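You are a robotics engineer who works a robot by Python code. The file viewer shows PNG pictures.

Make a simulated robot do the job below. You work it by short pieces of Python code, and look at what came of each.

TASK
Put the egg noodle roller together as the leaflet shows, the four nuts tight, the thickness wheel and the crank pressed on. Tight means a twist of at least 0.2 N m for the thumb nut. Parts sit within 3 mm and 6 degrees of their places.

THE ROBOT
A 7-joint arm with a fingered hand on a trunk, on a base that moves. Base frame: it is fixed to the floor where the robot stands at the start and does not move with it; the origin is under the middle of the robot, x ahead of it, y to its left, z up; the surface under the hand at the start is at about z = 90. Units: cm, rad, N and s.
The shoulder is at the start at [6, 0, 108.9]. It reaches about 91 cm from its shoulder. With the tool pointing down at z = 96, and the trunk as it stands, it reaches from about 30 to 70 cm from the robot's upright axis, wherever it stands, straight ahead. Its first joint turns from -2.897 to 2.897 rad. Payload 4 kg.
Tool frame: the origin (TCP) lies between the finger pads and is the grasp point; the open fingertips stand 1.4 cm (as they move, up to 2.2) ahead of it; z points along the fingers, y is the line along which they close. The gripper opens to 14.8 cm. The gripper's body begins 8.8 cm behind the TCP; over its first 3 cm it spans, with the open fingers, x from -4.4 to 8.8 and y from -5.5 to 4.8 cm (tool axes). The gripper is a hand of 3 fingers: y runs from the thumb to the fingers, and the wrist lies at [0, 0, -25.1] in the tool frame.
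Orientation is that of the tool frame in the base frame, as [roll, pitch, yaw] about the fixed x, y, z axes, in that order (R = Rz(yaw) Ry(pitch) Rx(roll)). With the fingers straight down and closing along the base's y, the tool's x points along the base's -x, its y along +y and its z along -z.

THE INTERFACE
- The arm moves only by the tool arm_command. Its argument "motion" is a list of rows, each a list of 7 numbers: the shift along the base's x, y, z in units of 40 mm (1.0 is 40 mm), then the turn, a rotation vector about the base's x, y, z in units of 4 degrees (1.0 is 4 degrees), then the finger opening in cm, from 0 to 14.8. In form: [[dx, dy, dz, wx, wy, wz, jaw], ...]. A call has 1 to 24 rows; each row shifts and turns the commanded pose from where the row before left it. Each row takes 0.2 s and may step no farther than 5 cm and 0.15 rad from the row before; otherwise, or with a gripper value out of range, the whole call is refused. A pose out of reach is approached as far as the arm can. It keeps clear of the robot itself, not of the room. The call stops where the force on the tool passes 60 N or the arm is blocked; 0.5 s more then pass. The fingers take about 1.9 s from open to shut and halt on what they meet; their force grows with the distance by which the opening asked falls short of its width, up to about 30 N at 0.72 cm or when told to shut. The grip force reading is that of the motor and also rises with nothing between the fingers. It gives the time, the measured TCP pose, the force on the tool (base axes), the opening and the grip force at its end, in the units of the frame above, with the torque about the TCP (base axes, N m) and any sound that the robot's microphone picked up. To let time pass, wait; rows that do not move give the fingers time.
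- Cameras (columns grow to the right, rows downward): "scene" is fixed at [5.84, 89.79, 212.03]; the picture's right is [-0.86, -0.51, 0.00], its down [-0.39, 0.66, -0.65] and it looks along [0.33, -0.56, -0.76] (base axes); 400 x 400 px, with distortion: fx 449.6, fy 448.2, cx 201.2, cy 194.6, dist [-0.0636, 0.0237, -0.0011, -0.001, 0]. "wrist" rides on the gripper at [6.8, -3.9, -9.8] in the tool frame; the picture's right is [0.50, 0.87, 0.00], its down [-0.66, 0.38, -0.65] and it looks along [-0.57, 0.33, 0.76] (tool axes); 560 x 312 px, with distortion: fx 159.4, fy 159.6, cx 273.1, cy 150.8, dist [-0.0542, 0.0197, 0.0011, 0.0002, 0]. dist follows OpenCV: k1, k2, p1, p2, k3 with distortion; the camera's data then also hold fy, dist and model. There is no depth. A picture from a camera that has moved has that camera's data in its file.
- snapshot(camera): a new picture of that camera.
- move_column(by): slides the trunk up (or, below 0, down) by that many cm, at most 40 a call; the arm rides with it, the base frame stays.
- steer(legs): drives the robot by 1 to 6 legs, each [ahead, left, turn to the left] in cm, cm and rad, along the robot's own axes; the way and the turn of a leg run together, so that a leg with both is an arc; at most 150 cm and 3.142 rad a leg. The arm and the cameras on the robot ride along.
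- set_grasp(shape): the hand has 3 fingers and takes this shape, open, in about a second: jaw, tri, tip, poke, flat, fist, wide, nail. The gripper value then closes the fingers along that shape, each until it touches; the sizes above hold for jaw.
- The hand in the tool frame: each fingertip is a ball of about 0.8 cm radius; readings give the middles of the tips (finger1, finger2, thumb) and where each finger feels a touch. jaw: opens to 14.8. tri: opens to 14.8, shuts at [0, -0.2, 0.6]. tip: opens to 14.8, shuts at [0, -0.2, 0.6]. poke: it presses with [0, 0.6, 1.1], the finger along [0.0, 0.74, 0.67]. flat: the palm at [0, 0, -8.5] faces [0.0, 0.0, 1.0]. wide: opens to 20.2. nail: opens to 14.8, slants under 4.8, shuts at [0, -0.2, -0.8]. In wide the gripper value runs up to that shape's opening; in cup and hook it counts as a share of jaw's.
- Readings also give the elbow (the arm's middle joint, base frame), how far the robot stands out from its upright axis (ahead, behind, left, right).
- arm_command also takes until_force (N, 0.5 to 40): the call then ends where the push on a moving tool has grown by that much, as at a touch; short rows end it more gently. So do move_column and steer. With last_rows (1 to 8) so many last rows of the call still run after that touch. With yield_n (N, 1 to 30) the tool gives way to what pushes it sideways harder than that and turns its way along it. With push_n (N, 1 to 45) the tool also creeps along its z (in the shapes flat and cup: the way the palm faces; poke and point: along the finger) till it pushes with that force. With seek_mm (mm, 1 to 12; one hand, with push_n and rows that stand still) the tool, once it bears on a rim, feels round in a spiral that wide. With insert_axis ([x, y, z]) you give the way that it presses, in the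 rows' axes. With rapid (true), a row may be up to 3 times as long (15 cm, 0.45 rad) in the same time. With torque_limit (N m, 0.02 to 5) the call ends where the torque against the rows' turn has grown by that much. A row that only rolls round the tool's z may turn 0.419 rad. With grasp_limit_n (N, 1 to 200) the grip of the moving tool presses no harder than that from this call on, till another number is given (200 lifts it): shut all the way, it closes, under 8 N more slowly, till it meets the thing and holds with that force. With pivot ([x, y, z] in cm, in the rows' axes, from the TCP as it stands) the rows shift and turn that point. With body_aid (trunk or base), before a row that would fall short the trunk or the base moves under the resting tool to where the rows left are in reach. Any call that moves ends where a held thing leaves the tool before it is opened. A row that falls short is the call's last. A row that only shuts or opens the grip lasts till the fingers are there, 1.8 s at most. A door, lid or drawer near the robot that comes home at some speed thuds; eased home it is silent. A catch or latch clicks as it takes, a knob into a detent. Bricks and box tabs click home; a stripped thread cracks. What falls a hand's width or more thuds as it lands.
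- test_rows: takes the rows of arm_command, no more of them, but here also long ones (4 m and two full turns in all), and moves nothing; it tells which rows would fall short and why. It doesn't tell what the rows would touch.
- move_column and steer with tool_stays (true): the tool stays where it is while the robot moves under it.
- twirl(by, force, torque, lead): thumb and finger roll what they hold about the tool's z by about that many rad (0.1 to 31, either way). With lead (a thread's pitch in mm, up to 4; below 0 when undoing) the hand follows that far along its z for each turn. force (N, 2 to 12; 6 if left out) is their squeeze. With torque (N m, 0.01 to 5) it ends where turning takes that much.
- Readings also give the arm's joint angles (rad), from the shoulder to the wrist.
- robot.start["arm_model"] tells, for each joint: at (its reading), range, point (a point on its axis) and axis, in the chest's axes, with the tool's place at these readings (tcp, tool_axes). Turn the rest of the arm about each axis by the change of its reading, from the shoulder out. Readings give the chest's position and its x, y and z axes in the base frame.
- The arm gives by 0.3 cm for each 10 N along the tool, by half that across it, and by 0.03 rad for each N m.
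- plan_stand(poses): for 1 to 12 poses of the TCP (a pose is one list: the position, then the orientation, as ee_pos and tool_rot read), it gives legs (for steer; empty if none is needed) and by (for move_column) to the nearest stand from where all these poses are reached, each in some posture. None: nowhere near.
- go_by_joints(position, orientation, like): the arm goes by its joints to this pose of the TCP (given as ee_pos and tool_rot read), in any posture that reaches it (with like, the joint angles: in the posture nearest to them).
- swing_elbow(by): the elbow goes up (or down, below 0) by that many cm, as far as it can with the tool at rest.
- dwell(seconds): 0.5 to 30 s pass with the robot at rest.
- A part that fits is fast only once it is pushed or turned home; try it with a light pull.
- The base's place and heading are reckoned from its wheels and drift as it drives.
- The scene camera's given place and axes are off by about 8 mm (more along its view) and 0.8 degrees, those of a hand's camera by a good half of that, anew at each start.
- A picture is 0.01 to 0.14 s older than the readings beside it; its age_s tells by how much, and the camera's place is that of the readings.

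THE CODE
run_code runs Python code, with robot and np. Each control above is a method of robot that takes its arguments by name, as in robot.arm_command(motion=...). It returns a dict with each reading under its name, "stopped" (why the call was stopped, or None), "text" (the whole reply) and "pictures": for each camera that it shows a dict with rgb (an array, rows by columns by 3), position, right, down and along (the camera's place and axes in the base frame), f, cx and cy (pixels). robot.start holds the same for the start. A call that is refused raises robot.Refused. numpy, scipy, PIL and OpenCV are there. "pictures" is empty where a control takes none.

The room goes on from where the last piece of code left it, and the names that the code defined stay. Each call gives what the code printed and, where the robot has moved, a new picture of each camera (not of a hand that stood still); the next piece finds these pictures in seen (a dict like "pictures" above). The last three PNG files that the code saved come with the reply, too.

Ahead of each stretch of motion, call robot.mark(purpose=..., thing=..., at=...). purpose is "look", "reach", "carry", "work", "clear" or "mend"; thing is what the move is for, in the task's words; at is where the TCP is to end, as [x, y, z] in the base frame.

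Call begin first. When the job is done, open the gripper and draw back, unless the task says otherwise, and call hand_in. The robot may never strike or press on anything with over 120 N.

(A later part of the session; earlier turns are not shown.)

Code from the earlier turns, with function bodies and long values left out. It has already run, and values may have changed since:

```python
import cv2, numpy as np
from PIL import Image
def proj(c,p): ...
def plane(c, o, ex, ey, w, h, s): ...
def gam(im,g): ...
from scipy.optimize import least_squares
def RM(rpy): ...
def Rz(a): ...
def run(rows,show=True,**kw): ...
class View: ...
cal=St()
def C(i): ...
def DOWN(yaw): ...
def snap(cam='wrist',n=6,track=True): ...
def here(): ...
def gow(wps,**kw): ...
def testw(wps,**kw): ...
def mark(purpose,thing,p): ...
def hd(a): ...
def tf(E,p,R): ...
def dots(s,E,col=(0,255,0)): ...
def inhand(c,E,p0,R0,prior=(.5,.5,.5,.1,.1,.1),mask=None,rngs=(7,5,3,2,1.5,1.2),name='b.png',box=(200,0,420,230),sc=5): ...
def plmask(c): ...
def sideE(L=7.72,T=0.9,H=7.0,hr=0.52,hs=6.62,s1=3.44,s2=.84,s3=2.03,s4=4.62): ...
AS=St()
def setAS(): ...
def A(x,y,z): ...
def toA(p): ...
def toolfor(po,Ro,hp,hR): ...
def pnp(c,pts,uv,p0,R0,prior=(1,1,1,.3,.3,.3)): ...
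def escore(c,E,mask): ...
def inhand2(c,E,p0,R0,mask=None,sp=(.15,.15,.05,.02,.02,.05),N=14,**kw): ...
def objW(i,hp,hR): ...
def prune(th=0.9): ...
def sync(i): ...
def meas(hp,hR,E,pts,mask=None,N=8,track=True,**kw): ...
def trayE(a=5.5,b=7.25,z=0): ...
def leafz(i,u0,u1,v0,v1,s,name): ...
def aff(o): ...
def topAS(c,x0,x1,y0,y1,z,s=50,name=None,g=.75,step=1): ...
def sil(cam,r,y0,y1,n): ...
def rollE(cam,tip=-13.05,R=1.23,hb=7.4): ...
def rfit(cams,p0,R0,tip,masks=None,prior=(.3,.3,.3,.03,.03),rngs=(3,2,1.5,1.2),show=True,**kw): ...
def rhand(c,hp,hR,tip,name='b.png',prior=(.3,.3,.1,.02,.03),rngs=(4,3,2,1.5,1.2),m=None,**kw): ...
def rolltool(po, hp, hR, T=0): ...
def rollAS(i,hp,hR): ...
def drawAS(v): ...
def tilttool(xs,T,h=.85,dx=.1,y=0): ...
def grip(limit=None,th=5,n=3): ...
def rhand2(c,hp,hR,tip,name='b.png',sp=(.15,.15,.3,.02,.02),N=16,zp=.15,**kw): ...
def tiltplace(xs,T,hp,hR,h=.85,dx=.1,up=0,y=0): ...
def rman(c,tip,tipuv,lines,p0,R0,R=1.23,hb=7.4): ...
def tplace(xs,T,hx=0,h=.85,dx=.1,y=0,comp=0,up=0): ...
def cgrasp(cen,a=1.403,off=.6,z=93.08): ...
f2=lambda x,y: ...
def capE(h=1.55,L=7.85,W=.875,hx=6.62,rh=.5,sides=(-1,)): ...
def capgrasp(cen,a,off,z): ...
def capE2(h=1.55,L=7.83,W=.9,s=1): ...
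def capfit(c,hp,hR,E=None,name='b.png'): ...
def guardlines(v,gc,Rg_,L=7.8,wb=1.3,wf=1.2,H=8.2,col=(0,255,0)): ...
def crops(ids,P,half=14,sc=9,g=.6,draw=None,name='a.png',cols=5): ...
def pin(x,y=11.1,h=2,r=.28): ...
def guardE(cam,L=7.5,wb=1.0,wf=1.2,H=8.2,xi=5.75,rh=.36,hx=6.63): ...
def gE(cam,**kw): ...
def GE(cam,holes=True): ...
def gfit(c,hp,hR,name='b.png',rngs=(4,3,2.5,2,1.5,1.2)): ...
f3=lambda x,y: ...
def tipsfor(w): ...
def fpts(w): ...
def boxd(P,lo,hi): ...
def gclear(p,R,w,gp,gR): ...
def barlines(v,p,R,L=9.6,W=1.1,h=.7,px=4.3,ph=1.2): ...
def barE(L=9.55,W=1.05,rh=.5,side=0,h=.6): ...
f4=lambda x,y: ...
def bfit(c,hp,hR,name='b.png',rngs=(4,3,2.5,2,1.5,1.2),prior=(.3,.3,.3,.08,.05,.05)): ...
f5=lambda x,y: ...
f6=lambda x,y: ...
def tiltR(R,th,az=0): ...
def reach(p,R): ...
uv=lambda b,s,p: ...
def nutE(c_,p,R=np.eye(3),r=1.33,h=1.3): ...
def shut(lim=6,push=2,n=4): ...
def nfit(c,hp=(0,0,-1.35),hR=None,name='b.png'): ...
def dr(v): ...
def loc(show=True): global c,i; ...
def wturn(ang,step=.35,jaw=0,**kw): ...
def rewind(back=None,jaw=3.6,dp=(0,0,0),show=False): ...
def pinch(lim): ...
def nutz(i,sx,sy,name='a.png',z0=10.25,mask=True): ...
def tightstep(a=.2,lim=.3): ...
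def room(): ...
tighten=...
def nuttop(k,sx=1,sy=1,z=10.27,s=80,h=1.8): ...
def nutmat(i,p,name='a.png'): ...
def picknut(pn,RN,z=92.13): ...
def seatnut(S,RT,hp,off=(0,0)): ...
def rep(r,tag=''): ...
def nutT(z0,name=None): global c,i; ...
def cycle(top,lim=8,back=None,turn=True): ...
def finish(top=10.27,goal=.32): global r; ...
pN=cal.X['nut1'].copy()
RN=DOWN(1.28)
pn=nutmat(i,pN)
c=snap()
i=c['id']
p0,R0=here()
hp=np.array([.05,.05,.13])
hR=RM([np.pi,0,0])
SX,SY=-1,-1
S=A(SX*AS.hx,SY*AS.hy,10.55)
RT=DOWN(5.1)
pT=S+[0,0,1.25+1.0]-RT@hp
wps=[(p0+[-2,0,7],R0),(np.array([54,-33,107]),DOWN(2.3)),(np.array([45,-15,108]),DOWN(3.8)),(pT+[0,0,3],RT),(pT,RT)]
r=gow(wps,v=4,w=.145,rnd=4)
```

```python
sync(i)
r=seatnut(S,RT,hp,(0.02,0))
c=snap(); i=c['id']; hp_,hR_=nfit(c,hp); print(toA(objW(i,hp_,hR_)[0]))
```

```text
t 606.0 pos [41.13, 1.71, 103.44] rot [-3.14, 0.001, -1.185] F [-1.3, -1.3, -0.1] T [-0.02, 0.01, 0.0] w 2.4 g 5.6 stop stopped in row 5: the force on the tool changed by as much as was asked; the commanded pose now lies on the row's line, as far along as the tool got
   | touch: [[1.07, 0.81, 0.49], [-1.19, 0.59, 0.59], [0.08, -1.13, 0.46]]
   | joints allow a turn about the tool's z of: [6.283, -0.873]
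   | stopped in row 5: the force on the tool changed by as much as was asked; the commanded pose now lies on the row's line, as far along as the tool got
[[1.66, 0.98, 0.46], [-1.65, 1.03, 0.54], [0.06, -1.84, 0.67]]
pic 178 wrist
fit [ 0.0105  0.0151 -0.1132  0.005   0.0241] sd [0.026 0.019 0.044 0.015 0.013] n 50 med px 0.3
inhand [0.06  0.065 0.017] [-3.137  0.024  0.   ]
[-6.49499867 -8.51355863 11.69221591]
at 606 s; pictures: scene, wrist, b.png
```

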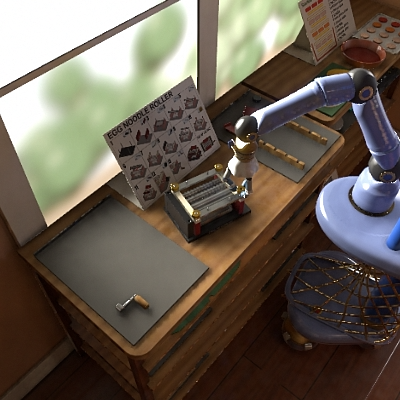

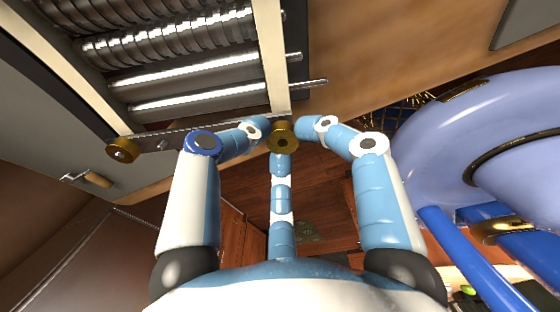

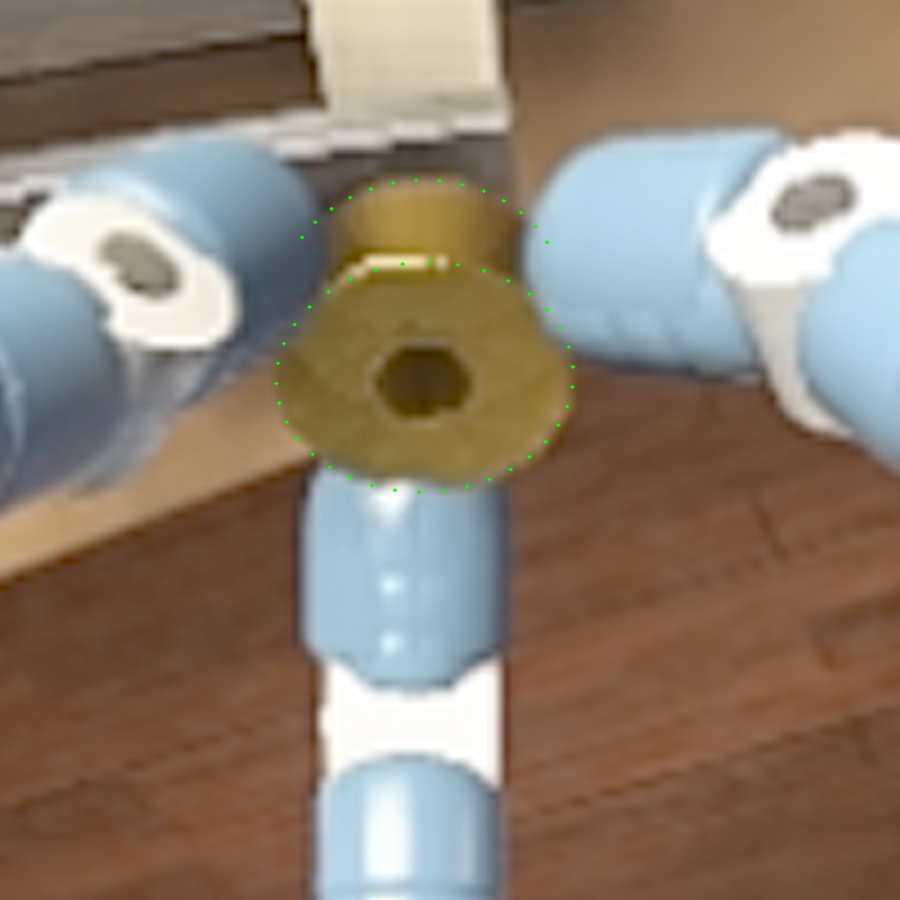

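```python
p0,R0=here(); d=AS.R@np.array([-.11,-.04,0])
mark('carry','thumb nut',p0+d+[0,0,-.9])
r=gow([(p0+d+[0,0,-.05],R0),(p0+d+[0,0,-1.05],R0)],v=.2,ease=False,until_force=4.0); print(r['fingertips'])
c=snap(); i=c['id']; hp_,hR_=nfit(c,hp); print(toA(objW(i,hp_,hR_)[0]))
```

```text
t 608.1 pos [41.19, 1.62, 102.59] rot [-3.14, 0.001, -1.185] F [1.0, -1.2, 1.5] T [-0.03, -0.01, 0.03] w 2.36 g 5.6 stop stopped in row 6: the force on the tool changed by as much as was asked; the commanded pose now lies on the row's line, as far along as the tool got
   | touch: [[1.2, 0.73, 0.44], [-1.21, 0.56, 0.52], [0.09, -1.25, 0.59]]
   | joints allow a turn about the tool's z of: [6.283, -0.873]
   | stopped in row 6: the force on the tool changed by as much as was asked; the commanded pose now lies on the row's line, as far along as the tool got
[[1.74, 1.03, 0.47], [-1.57, 1.0, 0.52], [0.06, -1.84, 0.67]]
pic 179 wrist
fit [ 0.0513  0.027  -0.0747  0.0225  0.0016] sd [0.027 0.02  0.045 0.016 0.012] n 49 med px 0.32
inhand [0.101 0.077 0.055] [-3.119  0.002  0.   ]
[-6.54330465 -8.67669258 10.83190697]
at 608 s; pictures: scene, wrist, b.png
```

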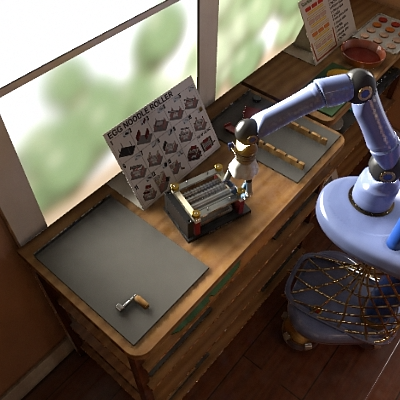

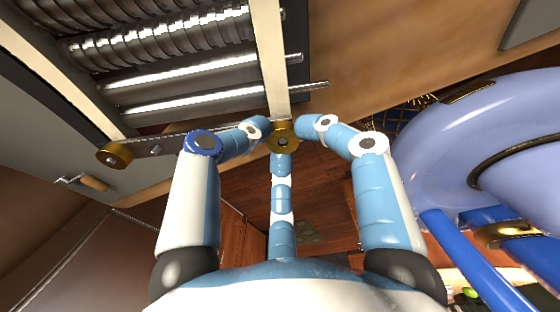

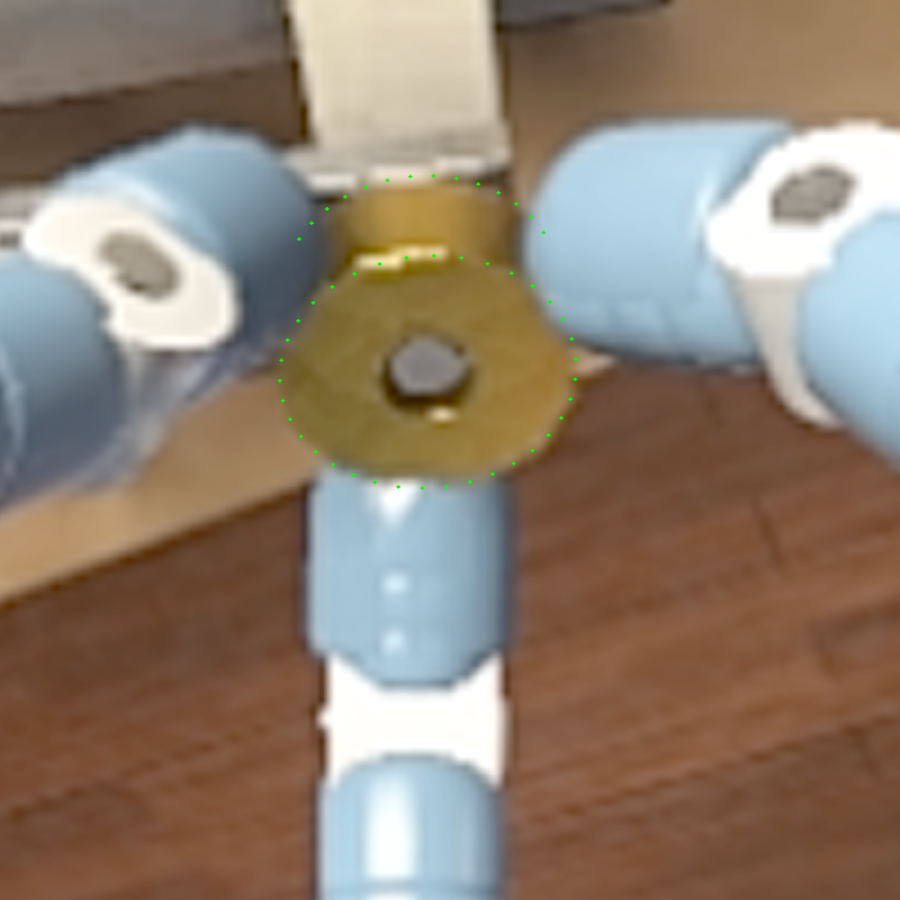

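```python
mark('work','thumb nut',A(SX*AS.hx,SY*AS.hy,10.6))
r=wturn(6.15,step=.35,show=False,push_n=2,torque_limit=.15); rep(r,'turn1')
if not r['stopped']:
    for top_ in(10.7,10.58,10.46,10.35):
        r,s=cycle(top_); print(s)
        if s!='free': break
c=snap(); i=c['id']; hp_,hR_=nfit(c,(0,0,.3)); print(toA(objW(i,hp_,hR_)[0])); print(r['fingertips'])
```

```text
turn1 612.2 [41.21, 1.7, 102.51] -1.06 F [1.5, -2.2, 1.5] T [0.0, -0.01, 0.04] w 2.37 g 6.2 [0.524, -6.283]  []
back  617.1 [41.1, 1.72, 102.61] -1.17 F [-0.5, -0.4, 0.0] T [0.02, 0.01, 0.0] w 3.74 g 0.1 [6.283, -0.873]  []
  off [0.13 0.2  0.22] [-0.14 -0.17  0.03]
grip  618.4 [41.08, 1.52, 102.7] -1.17 F [-0.6, 0.2, 0.5] T [0.03, -0.03, -0.01] w 2.52 g 3.9 [6.283, -0.873]  []
turn  622.5 [41.05, 1.57, 102.49] -1.02 F [0.3, -0.6, 0.0] T [0.0, 0.01, 0.04] w 2.48 g 5.6 [0.524, -6.283]  []
free
back  627.5 [41.06, 1.61, 102.54] -1.14 F [0.4, -0.3, -0.1] T [-0.03, 0.0, -0.01] w 3.64 g 0.0 [6.283, -0.873]  []
  off [-0.03  0.01  0.29] [-0.03  0.05 -0.02]
grip  628.6 [41.09, 1.62, 102.52] -1.15 F [-0.4, 0.3, 1.1] T [-0.02, -0.01, -0.01] w 2.3 g 4.3 [6.283, -0.873]  []
turn  632.7 [41.0, 1.6, 102.41] -1.0 F [1.6, -2.8, 0.0] T [-0.02, -0.01, 0.04] w 2.26 g 8.1 [0.524, -6.283]  []
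free
back  637.6 [41.04, 1.65, 102.49] -1.11 F [-0.1, 1.0, 0.9] T [0.03, 0.01, 0.02] w 3.6 g 0.2 [6.283, -0.873]  []
  off [ 0.03 -0.02  0.37] [ 0.01  0.01 -0.09]
grip  638.7 [40.99, 1.8, 102.28] -1.11 F [0.0, 0.5, 0.4] T [0.02, -0.01, 0.01] w 2.37 g 6.0 [6.283, -0.873]  []
turn  642.8 [41.0, 1.65, 102.13] -0.96 F [0.4, 0.1, 0.3] T [-0.03, -0.02, 0.04] w 2.36 g 8.7 [0.698, -6.283]  []
free
back  647.7 [41.0, 1.68, 102.4] -1.08 F [-1.2, -0.1, 0.1] T [0.03, -0.01, 0.02] w 3.64 g 0.1 [6.283, -0.873]  []
  off [ 0.17 -0.04  0.37] [ 0.1  -0.1  -0.11]
grip  648.8 [40.92, 1.65, 102.17] -1.08 F [0.3, -1.0, 0.1] T [-0.04, -0.01, 0.03] w 2.43 g 6.3 [6.283, -0.873]  []
turn  651.6 [41.13, 1.59, 102.28] 1.99 F [0.7, -0.5, 0.2] T [-0.02, 0.01, 0.08] w 2.33 g 7.8 [3.665, -4.014] stopped in row 10: the torque grew by the amount a []
stopped
pic 184 wrist
fit [-0.2266  0.0392  0.2829  0.0577 -0.0147] sd [0.027 0.02  0.047 0.016 0.012] n 48 med px 0.23
inhand [-0.227  0.039  0.583] [-3.084 -0.015 -0.   ]
[-6.3610619  -8.73639384  9.95084335]
[[1.49, 1.03, 0.46], [-1.67, 0.7, 0.58], [0.04, -1.94, 0.58]]
at 652 s; pictures: scene, wrist, a.png, b.png
```

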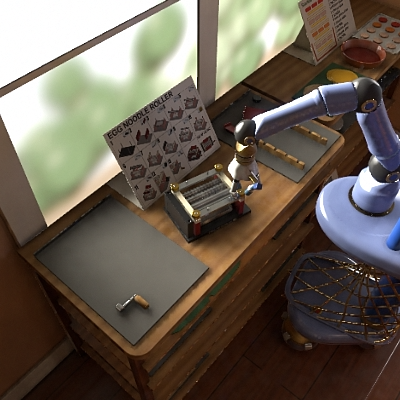

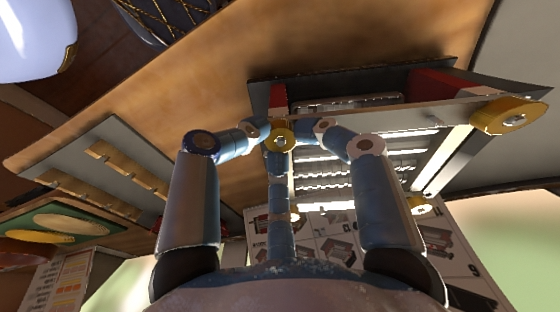

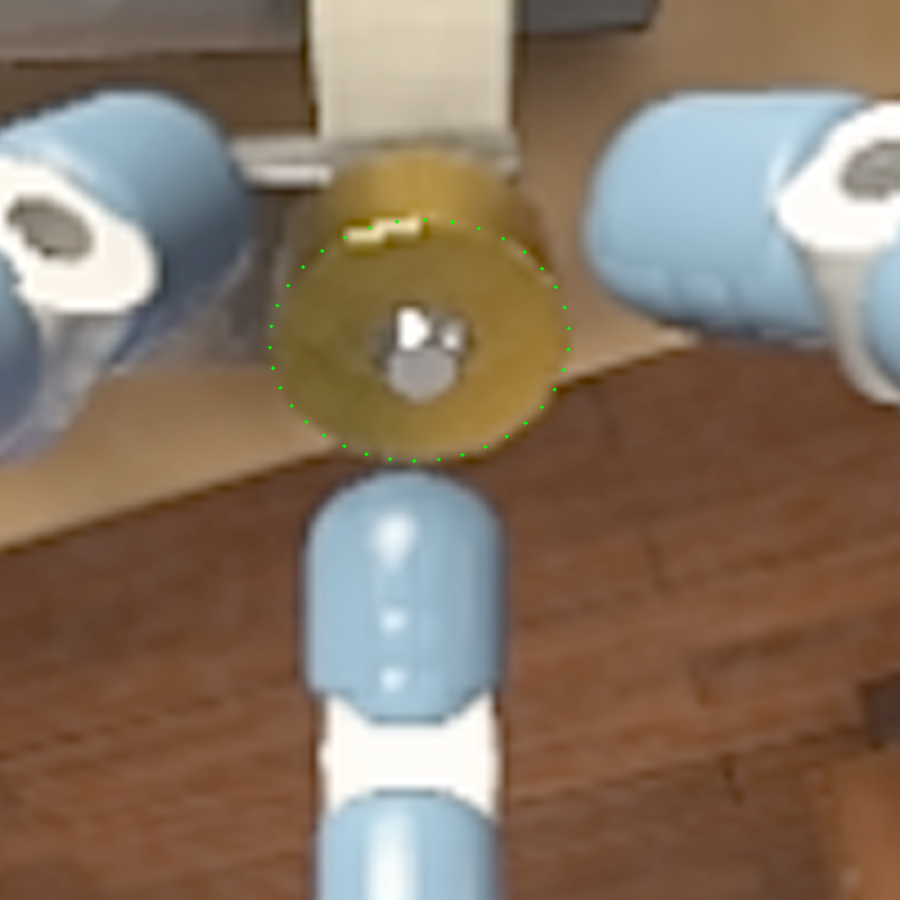

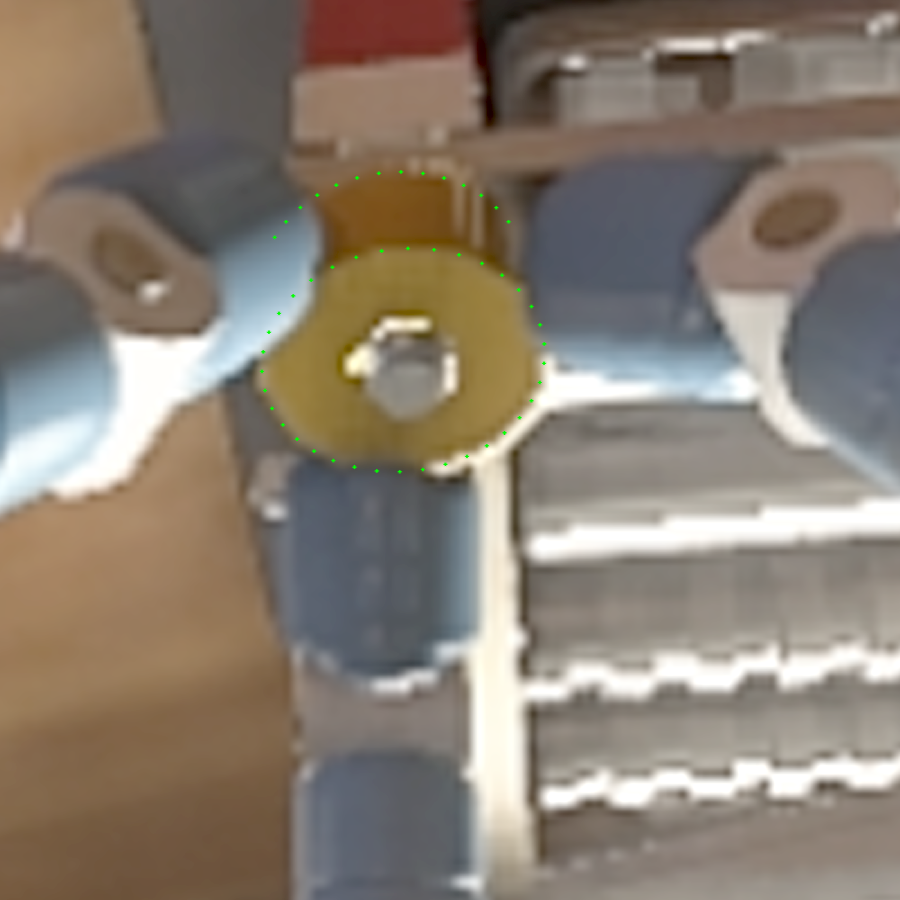

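```python
r=run([[0]*6+[0]]*2,show=False,grasp_limit_n=17); rep(r,'firm ')
if r['gripper_width']>2.0 and np.linalg.norm(r['force'])<8: r=tighten(.32,17,5,a=.25,wmin=1.95)
print(r['text'])
c=snap(); View(C(c['id']),(225,90,345,200),8,g=.7).save('b.png')
```

```text
firm  652.3 [41.13, 1.58, 102.25] 1.99 F [1.2, -0.1, 0.7] T [0.0, -0.04, 0.03] w 2.38 g 17.1 [3.665, -4.014]  []
653.8 [41.29, 1.59, 102.3] 1.751 F [0.6, -3.5, 0.3] T [0.02, 0.02, 0.23] w 2.38 g 16.9 [[1.65, 0.71, 0.57], [-1.43, 0.96, 0.54], [-0.11, -1.85, 0.48]] None []
655.5 [41.27, 1.58, 102.29] 1.547 F [-0.4, -0.5, -0.3] T [0.0, 0.02, 0.26] w 2.37 g 16.7 [[1.64, 0.82, 0.52], [-1.54, 0.91, 0.53], [-0.11, -1.85, 0.48]] stopped in row 5: the torque grew by the amount asked; the commanded pose is now the measured one []
656.6 [41.27, 1.6, 102.28] 1.466 F [0.2, 0.0, 0.9] T [0.01, 0.01, 0.35] w 2.39 g 16.7 [[1.64, 0.82, 0.52], [-1.54, 0.91, 0.53], [-0.11, -1.85, 0.48]] stopped in row 4: the torque grew by the amount asked; the commanded pose is now the measured one []
clock: 656.6
ee_pos: [41.27, 1.6, 102.28]
tool_rot: [-3.14, 0.005, 1.466]
force: [0.2, 0.0, 0.9]
ft_torque: [0.01, 0.01, 0.35]
gripper_width: 2.39
gripper_force: 16.7
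shape: tip
fingertips: [[1.64, 0.82, 0.52], [-1.54, 0.91, 0.53], [-0.11, -1.85, 0.48]]
touch: [[1.06, 0.69, 0.52], [-1.15, 0.55, 0.47], [0.16, -1.38, 0.51]]
joint angles: [-0.733, 0.41, -0.131, 1.623, 0.054, 1.115, 0.698]
elbow: [16.02, -15.84, 138.34]
joints allow a turn about the tool's z of: [2.967, -4.538]
trunk travel left (down, up): [-52.5, 6.5]
robot x, y, heading: [-3.07, -26.42, 0.002]
stands out: [49.5, 31.3, 37.7, 30.4]
chest position: [-2.83, -26.41, 108.99]
chest axes: [[1.0, 0.0041, -0.0001], [-0.0041, 1.0, -0.0001], [0.0001, 0.0001, 1.0]]
stopped in row 4: the torque grew by the amount asked; the commanded pose is now the measured one
pic 185 wrist
at 657 s; pictures: scene, wrist, b.png
```

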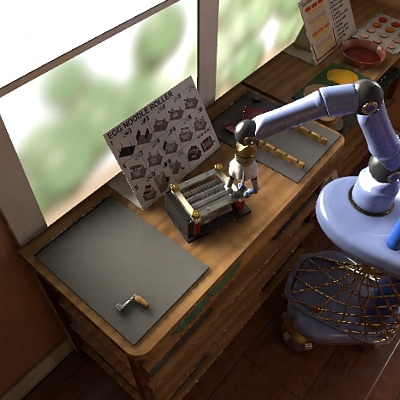

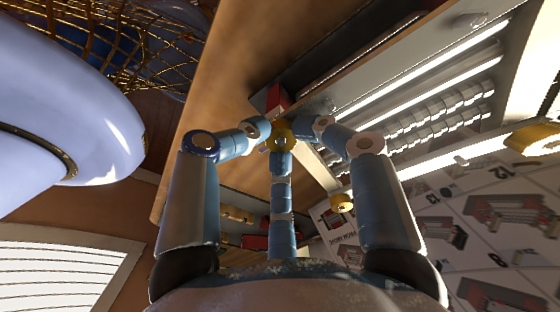

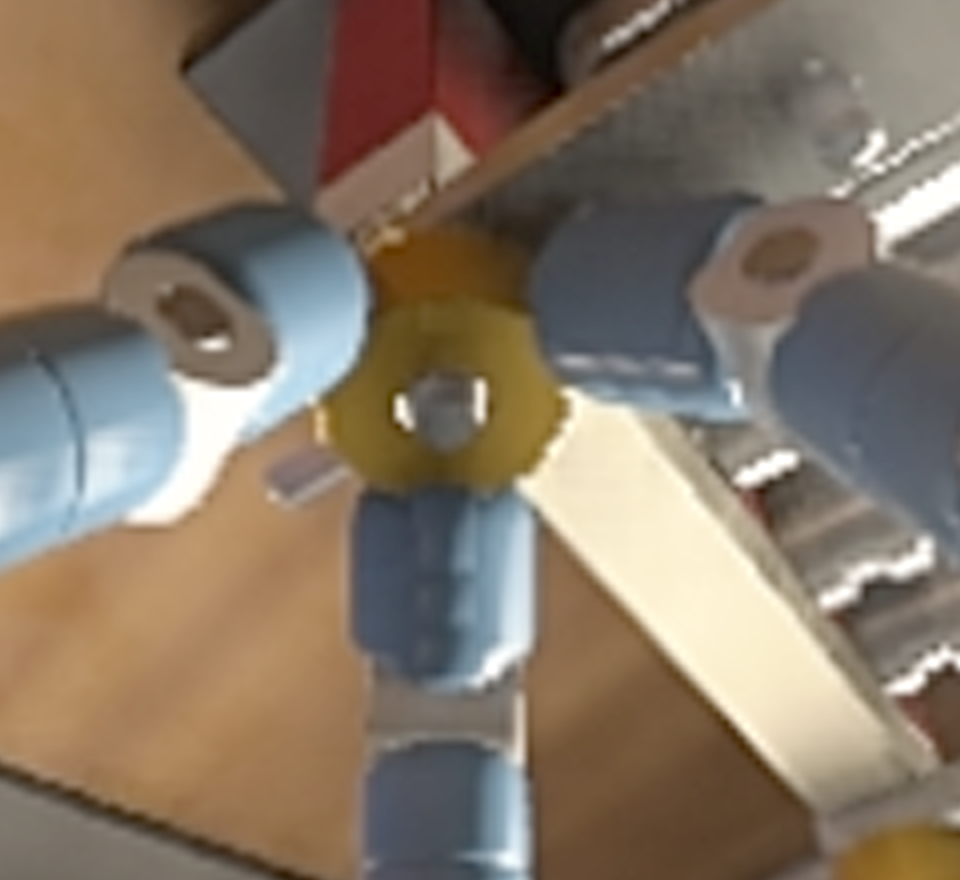

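```python
def vw(k,P,half=(70,55),sc=4.5,g=.55):
    ci=C(k); u=proj(ci,P); b=(int(u[0])-half[0],int(u[1])-half[1],int(u[0])+half[0],int(u[1])+half[1]); v=View(ci,b,sc,g); cv2.putText(v.im,str(k)+str(b[:2]),(3,14),0,.5,(255,255,0),1); return v,b
PA=np.array([56,-34,93]); PB=np.array([55,-47,93])
def sheet(lst,name,draw=None,cols=2,**kw):
    ims=[];bs={}
    for k,P in lst:
        v,b=vw(k,P,**kw); bs[k]=b
        if draw: draw(v)
        ims.append(v.im)
    while len(ims)%cols: ims.append(np.zeros_like(ims[0]))
    Image.fromarray(np.vstack([np.hstack(ims[j:j+cols]) for j in range(0,len(ims),cols)])).save(name); return bs
b1=sheet([(55,PA),(57,PA),(46,PA),(36,PA),(18,PA),(77,PA)],'a.png')
b2=sheet([(164,PB),(165,PB),(125,PB),(174,PB),(164,PA),(65,PA)],'b.png')
leafz(6,1,10,20.5,29.5,100,'c.png');
```

```text
at 657 s; pictures: a.png, b.png, c.png
```

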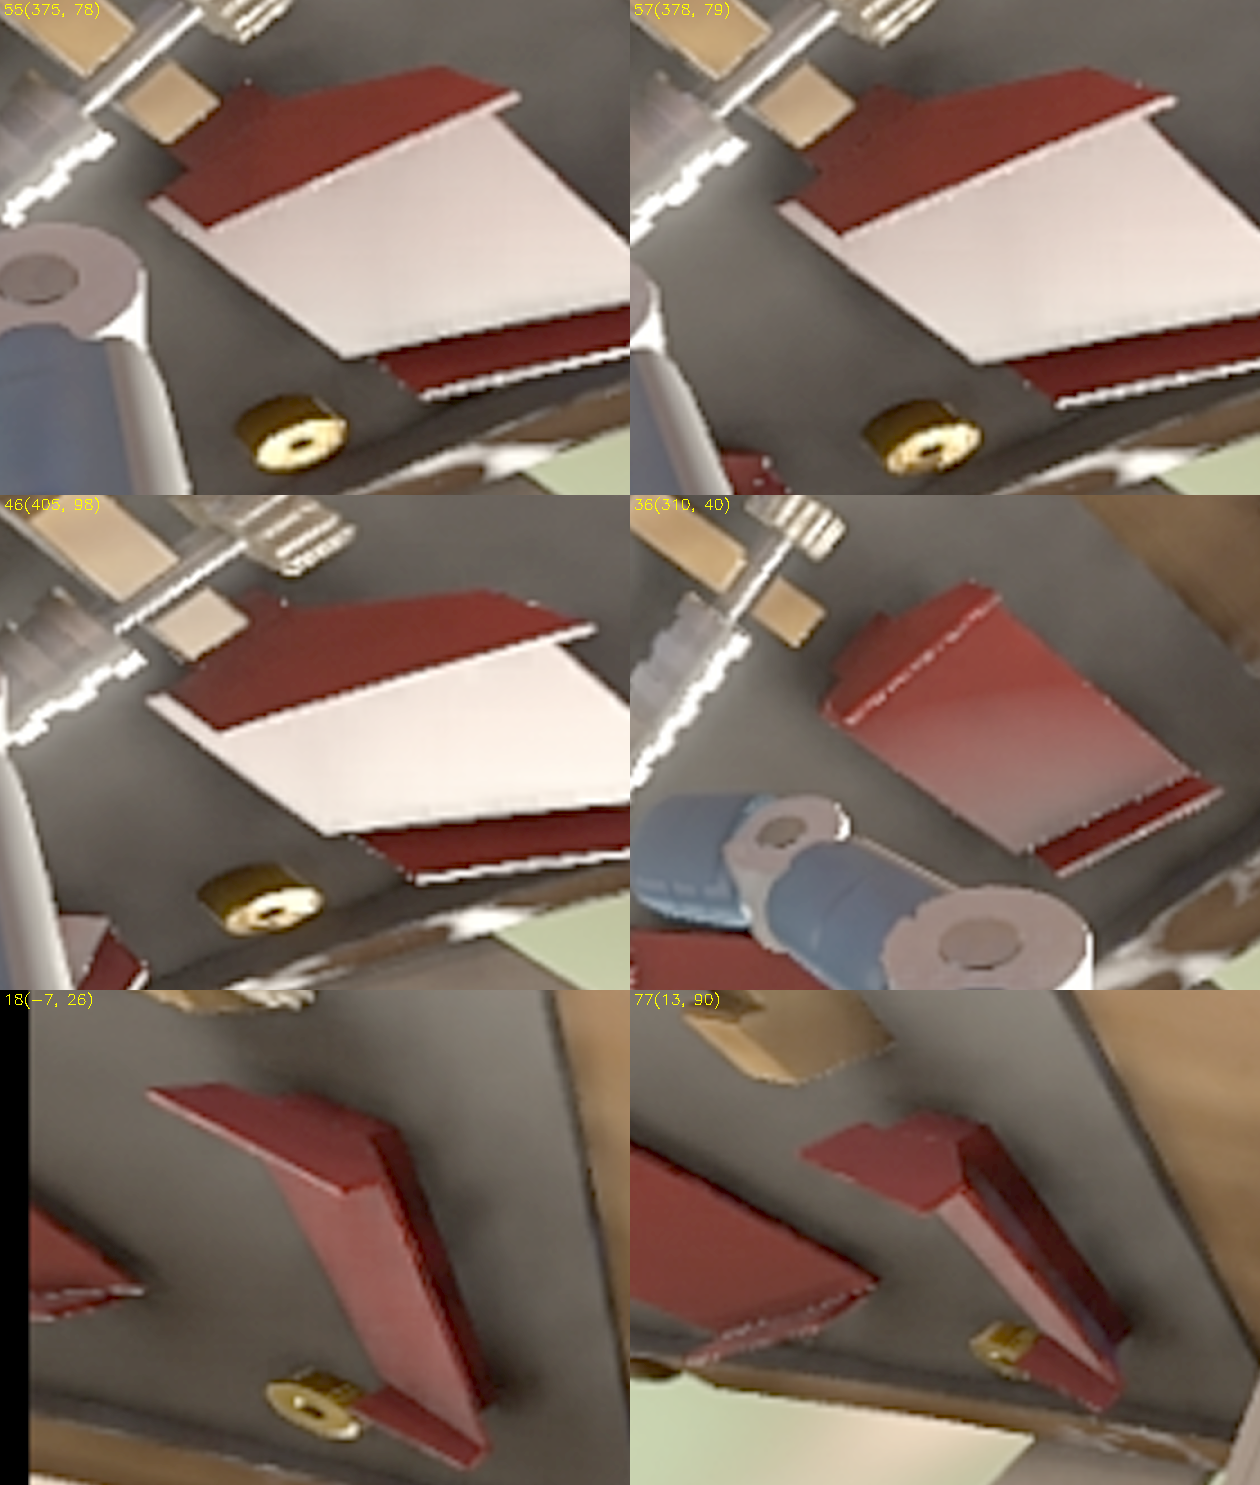

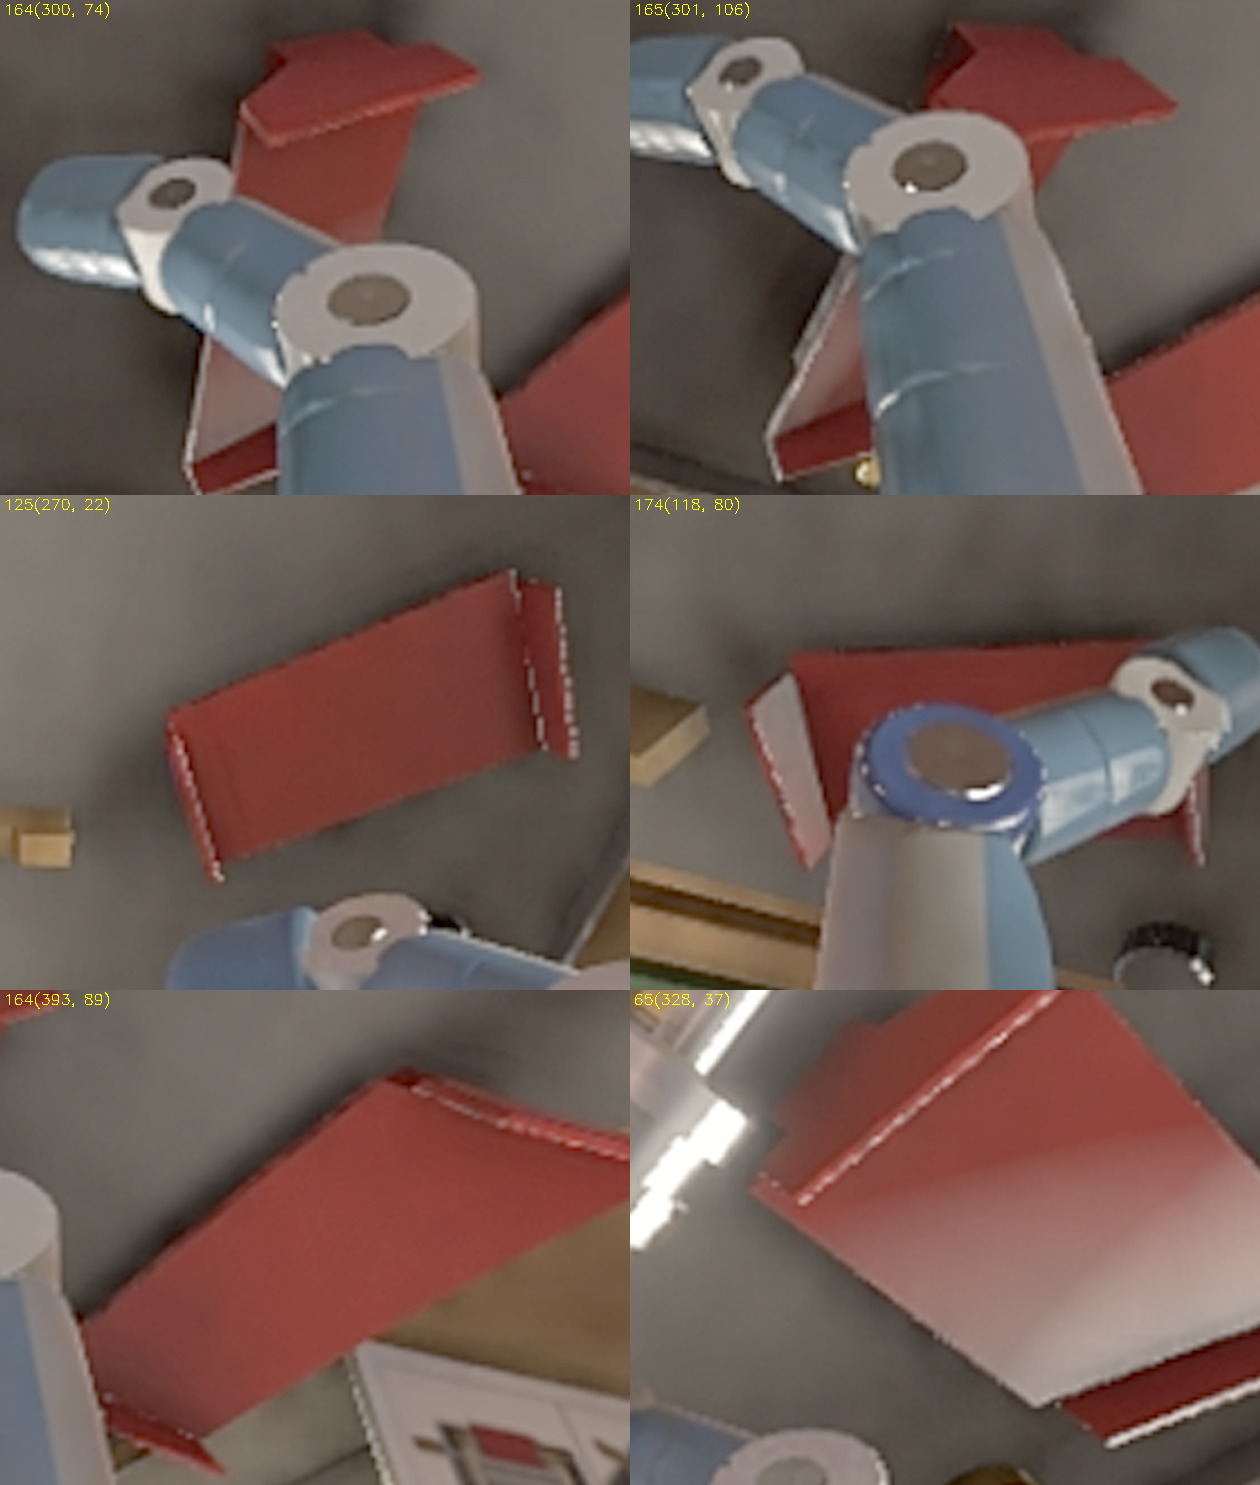

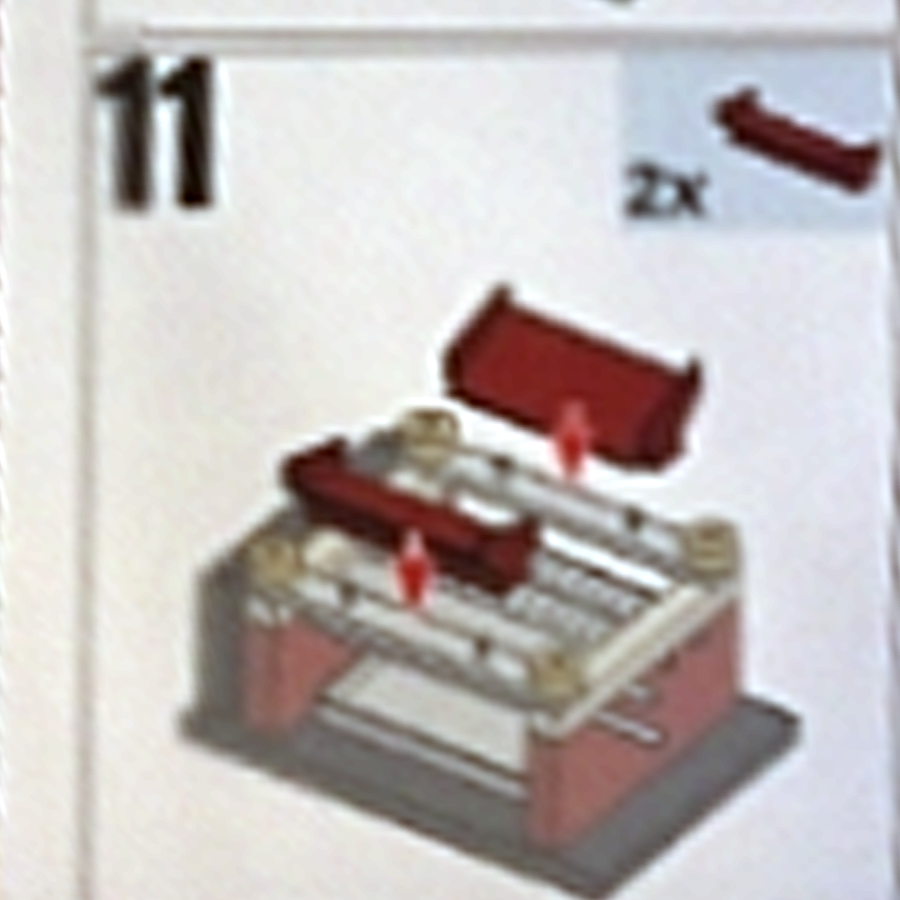

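```python
CO=[]
def co(k,box,off,ch,end,d):
    for n,xy in d.items(): CO.append((k,ch,end,n,np.array(box)+(np.array(xy)-off)/4.5))
co(55,(375,78),(0,0),0,1,dict(bh=(250,83),th=(278,100),tl=(190,170),pl=(147,205),c1=(210,230),c2=(520,95),ph=(442,67))); co(55,(375,78),(0,0),0,-1,dict(pl=(345,358),c1=(425,402)))
co(36,(310,40),(630,495),0,1,dict(bh=(883,612),bl=(833,660),pl=(820,712),c1=(848,723),c2=(1002,595),ph=(970,579))); co(36,(310,40),(630,495),0,-1,dict(pl=(1020,853),c1=(1055,875),c2=(1222,792)))
co(77,(13,90),(630,990),0,1,dict(c1=(800,1155),pl=(865,1123),tl=(890,1128),bl=(935,1110),bh=(985,1125),c2=(925,1213))); co(77,(13,90),(630,990),0,-1,dict(bh=(1130,1330),ph=(1122,1390),c2=(1103,1410)))
co(18,(-7,26),(0,990),0,1,dict(c1=(148,1093),pl=(215,1083),tl=(265,1097),bl=(310,1096),bh=(398,1130),ph=(382,1183),c2=(347,1193))); co(18,(-7,26),(0,990),0,-1,dict(bh=(495,1403),ph=(488,1450),c2=(470,1468),c1=(352,1410)))
co(164,(300,74),(0,0),1,-1,dict(bh=(272,42),bl=(370,30),tl=(390,46),pl=(432,43),c1=(480,73),c2=(270,147),ph=(240,105),th=(285,62))); co(164,(300,74),(0,0),1,1,dict(ph=(185,460)))
co(165,(301,106),(630,0),1,-1,dict(bh=(955,22),bl=(1060,27),tl=(1085,57),pl=(1120,60),c1=(1178,105),th=(975,50))); co(165,(301,106),(630,0),1,1,dict(ph=(768,437),c2=(780,478)))
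co(125,(270,22),(0,495),1,-1,dict(c2=(218,882))); co(125,(270,22),(0,495),1,1,dict(pl=(513,570),c1=(560,588),c2=(577,757)))
co(174,(118,80),(630,495),1,-1,dict(pl=(793,654),c1=(745,710),c2=(808,870))); co(174,(118,80),(630,495),1,1,dict(c2=(1202,865)))
NM=['bh','th','tl','pl','c1','c2','ph']
def chp(x):
    d={'bh':(x[7],0),'bl':(-x[7],0),'th':(x[7],x[8]),'tl':(-x[7],x[9])}
    for j,n in enumerate(['pl','c1','c2','ph']): d[n]=(x[10+2*j],x[11+2*j])
    return d
def chW(x,ch,end,n):
    d=chp(x)[n]; return np.array([x[3*ch],x[3*ch+1],x[18]])+Rz(x[3*ch+2])@np.array([d[0],end*x[6],d[1]])
def f(x): return np.r_[np.concatenate([proj(C(k),chW(x,ch,e,n))-uv for k,ch,e,n,uv in CO]),(x[18]-90.72)/.05]
x0=np.r_[58,-34,1.47,57,-47,-1.3,6.1,1.1,1.5,1,-2.3,1,-2.5,2.5,2,5,2.9,4,90.72]
rs=least_squares(f,x0,loss='soft_l1',f_scale=.7); xc=rs.x; print(xc[:7].round(3),{k:np.round(v,2) for k,v in chp(xc).items()},xc[18])
e=f(xc)[:-1].reshape(-1,2); print([(k,n,ee.round(1)) for (k,ch,en,n,uv),ee in zip(CO,e) if np.linalg.norm(ee)>1.3]); print(np.median(np.abs(e)))
```

```text
[ 57.868 -33.622   1.399  56.172 -46.499  -1.305   5.902] {'bh': array([1.11, 0.  ]), 'bl': array([-1.11,  0.  ]), 'th': array([1.11, 1.08]), 'tl': array([-1.11,  1.17]), 'pl': array([-2.19,  0.96]), 'c1': array([-1.86,  3.05]), 'c2': array([2.91, 4.38]), 'ph': array([2.87, 2.99])} 90.73416079487738
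[(55, 'pl', array([-0.5, -1.7])), (36, 'bl', array([-0.3,  2.4])), (77, 'pl', array([-1.3, -0.7])), (77, 'bl', array([-2.6,  0.5])), (77, 'bh', array([1.3, 0.2])), (18, 'pl', array([ 1.3, -0.8])), (164, 'pl', array([ 1.4, -1.6])), (164, 'c2', array([-0.1, -2.7])), (164, 'th', array([ 1.4, -0.3])), (165, 'bh', array([-1.2,  1.2])), (165, 'bl', array([-3.2,  0.9])), (165, 'tl', array([-1.9,  0.1])), (165, 'c1', array([-1.4,  0.8])), (125, 'pl', array([1.9, 0.1])), (174, 'pl', array([-2.5,  0.6])), (174, 'c2', array([-1.3, -0.8]))]
0.46083087442611514
at 657 s; pictures: none, as the robot has not moved
```

```python
def chdraw(v,x=None):
    x=xc if x is None else x
    for ch in(0,1):
        for e in(-1,1): v.line([chW(x,ch,e,n) for n in['bl','bh','th','ph','c2','c1','pl','tl']],(0,255,0),True)
        for n in('pl','ph','bh','bl'): v.line([chW(x,ch,e,n) for e in(-1,1)],(0,255,255))
sheet([(55,PA+[-1,0,0]),(36,PA),(18,PA),(77,PA),(164,PB),(165,PB)],'a.png',draw=chdraw)
# end faces seen square on
ims=[]
for k,ch,e in[(55,0,1),(46,0,1),(77,0,1),(64,0,1),(164,1,-1),(165,1,-1)]:
    R_=Rz(xc[3*ch+2]); o=np.array([xc[3*ch],xc[3*ch+1],xc[18]])+R_@np.array([-3.5,e*xc[6],5.5])
    im=np.ascontiguousarray(gam(plane(C(k),o,R_[:,0],[0,0,-1],7.5,6.5,60),.55))
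    for gx in range(-3,4):
        for gz in range(0,6): cv2.drawMarker(im,(int((gx+3.5)*60),int((5.5-gz)*60)),(0,255,255),cv2.MARKER_CROSS,5,1)
    cv2.putText(im,str(k),(3,14),0,.5,(255,255,0),1); ims.append(im)
Image.fromarray(np.vstack([np.hstack(ims[:3]),np.hstack(ims[3:])])).save('b.png')
```

```text
at 657 s; pictures: a.png, b.png
```

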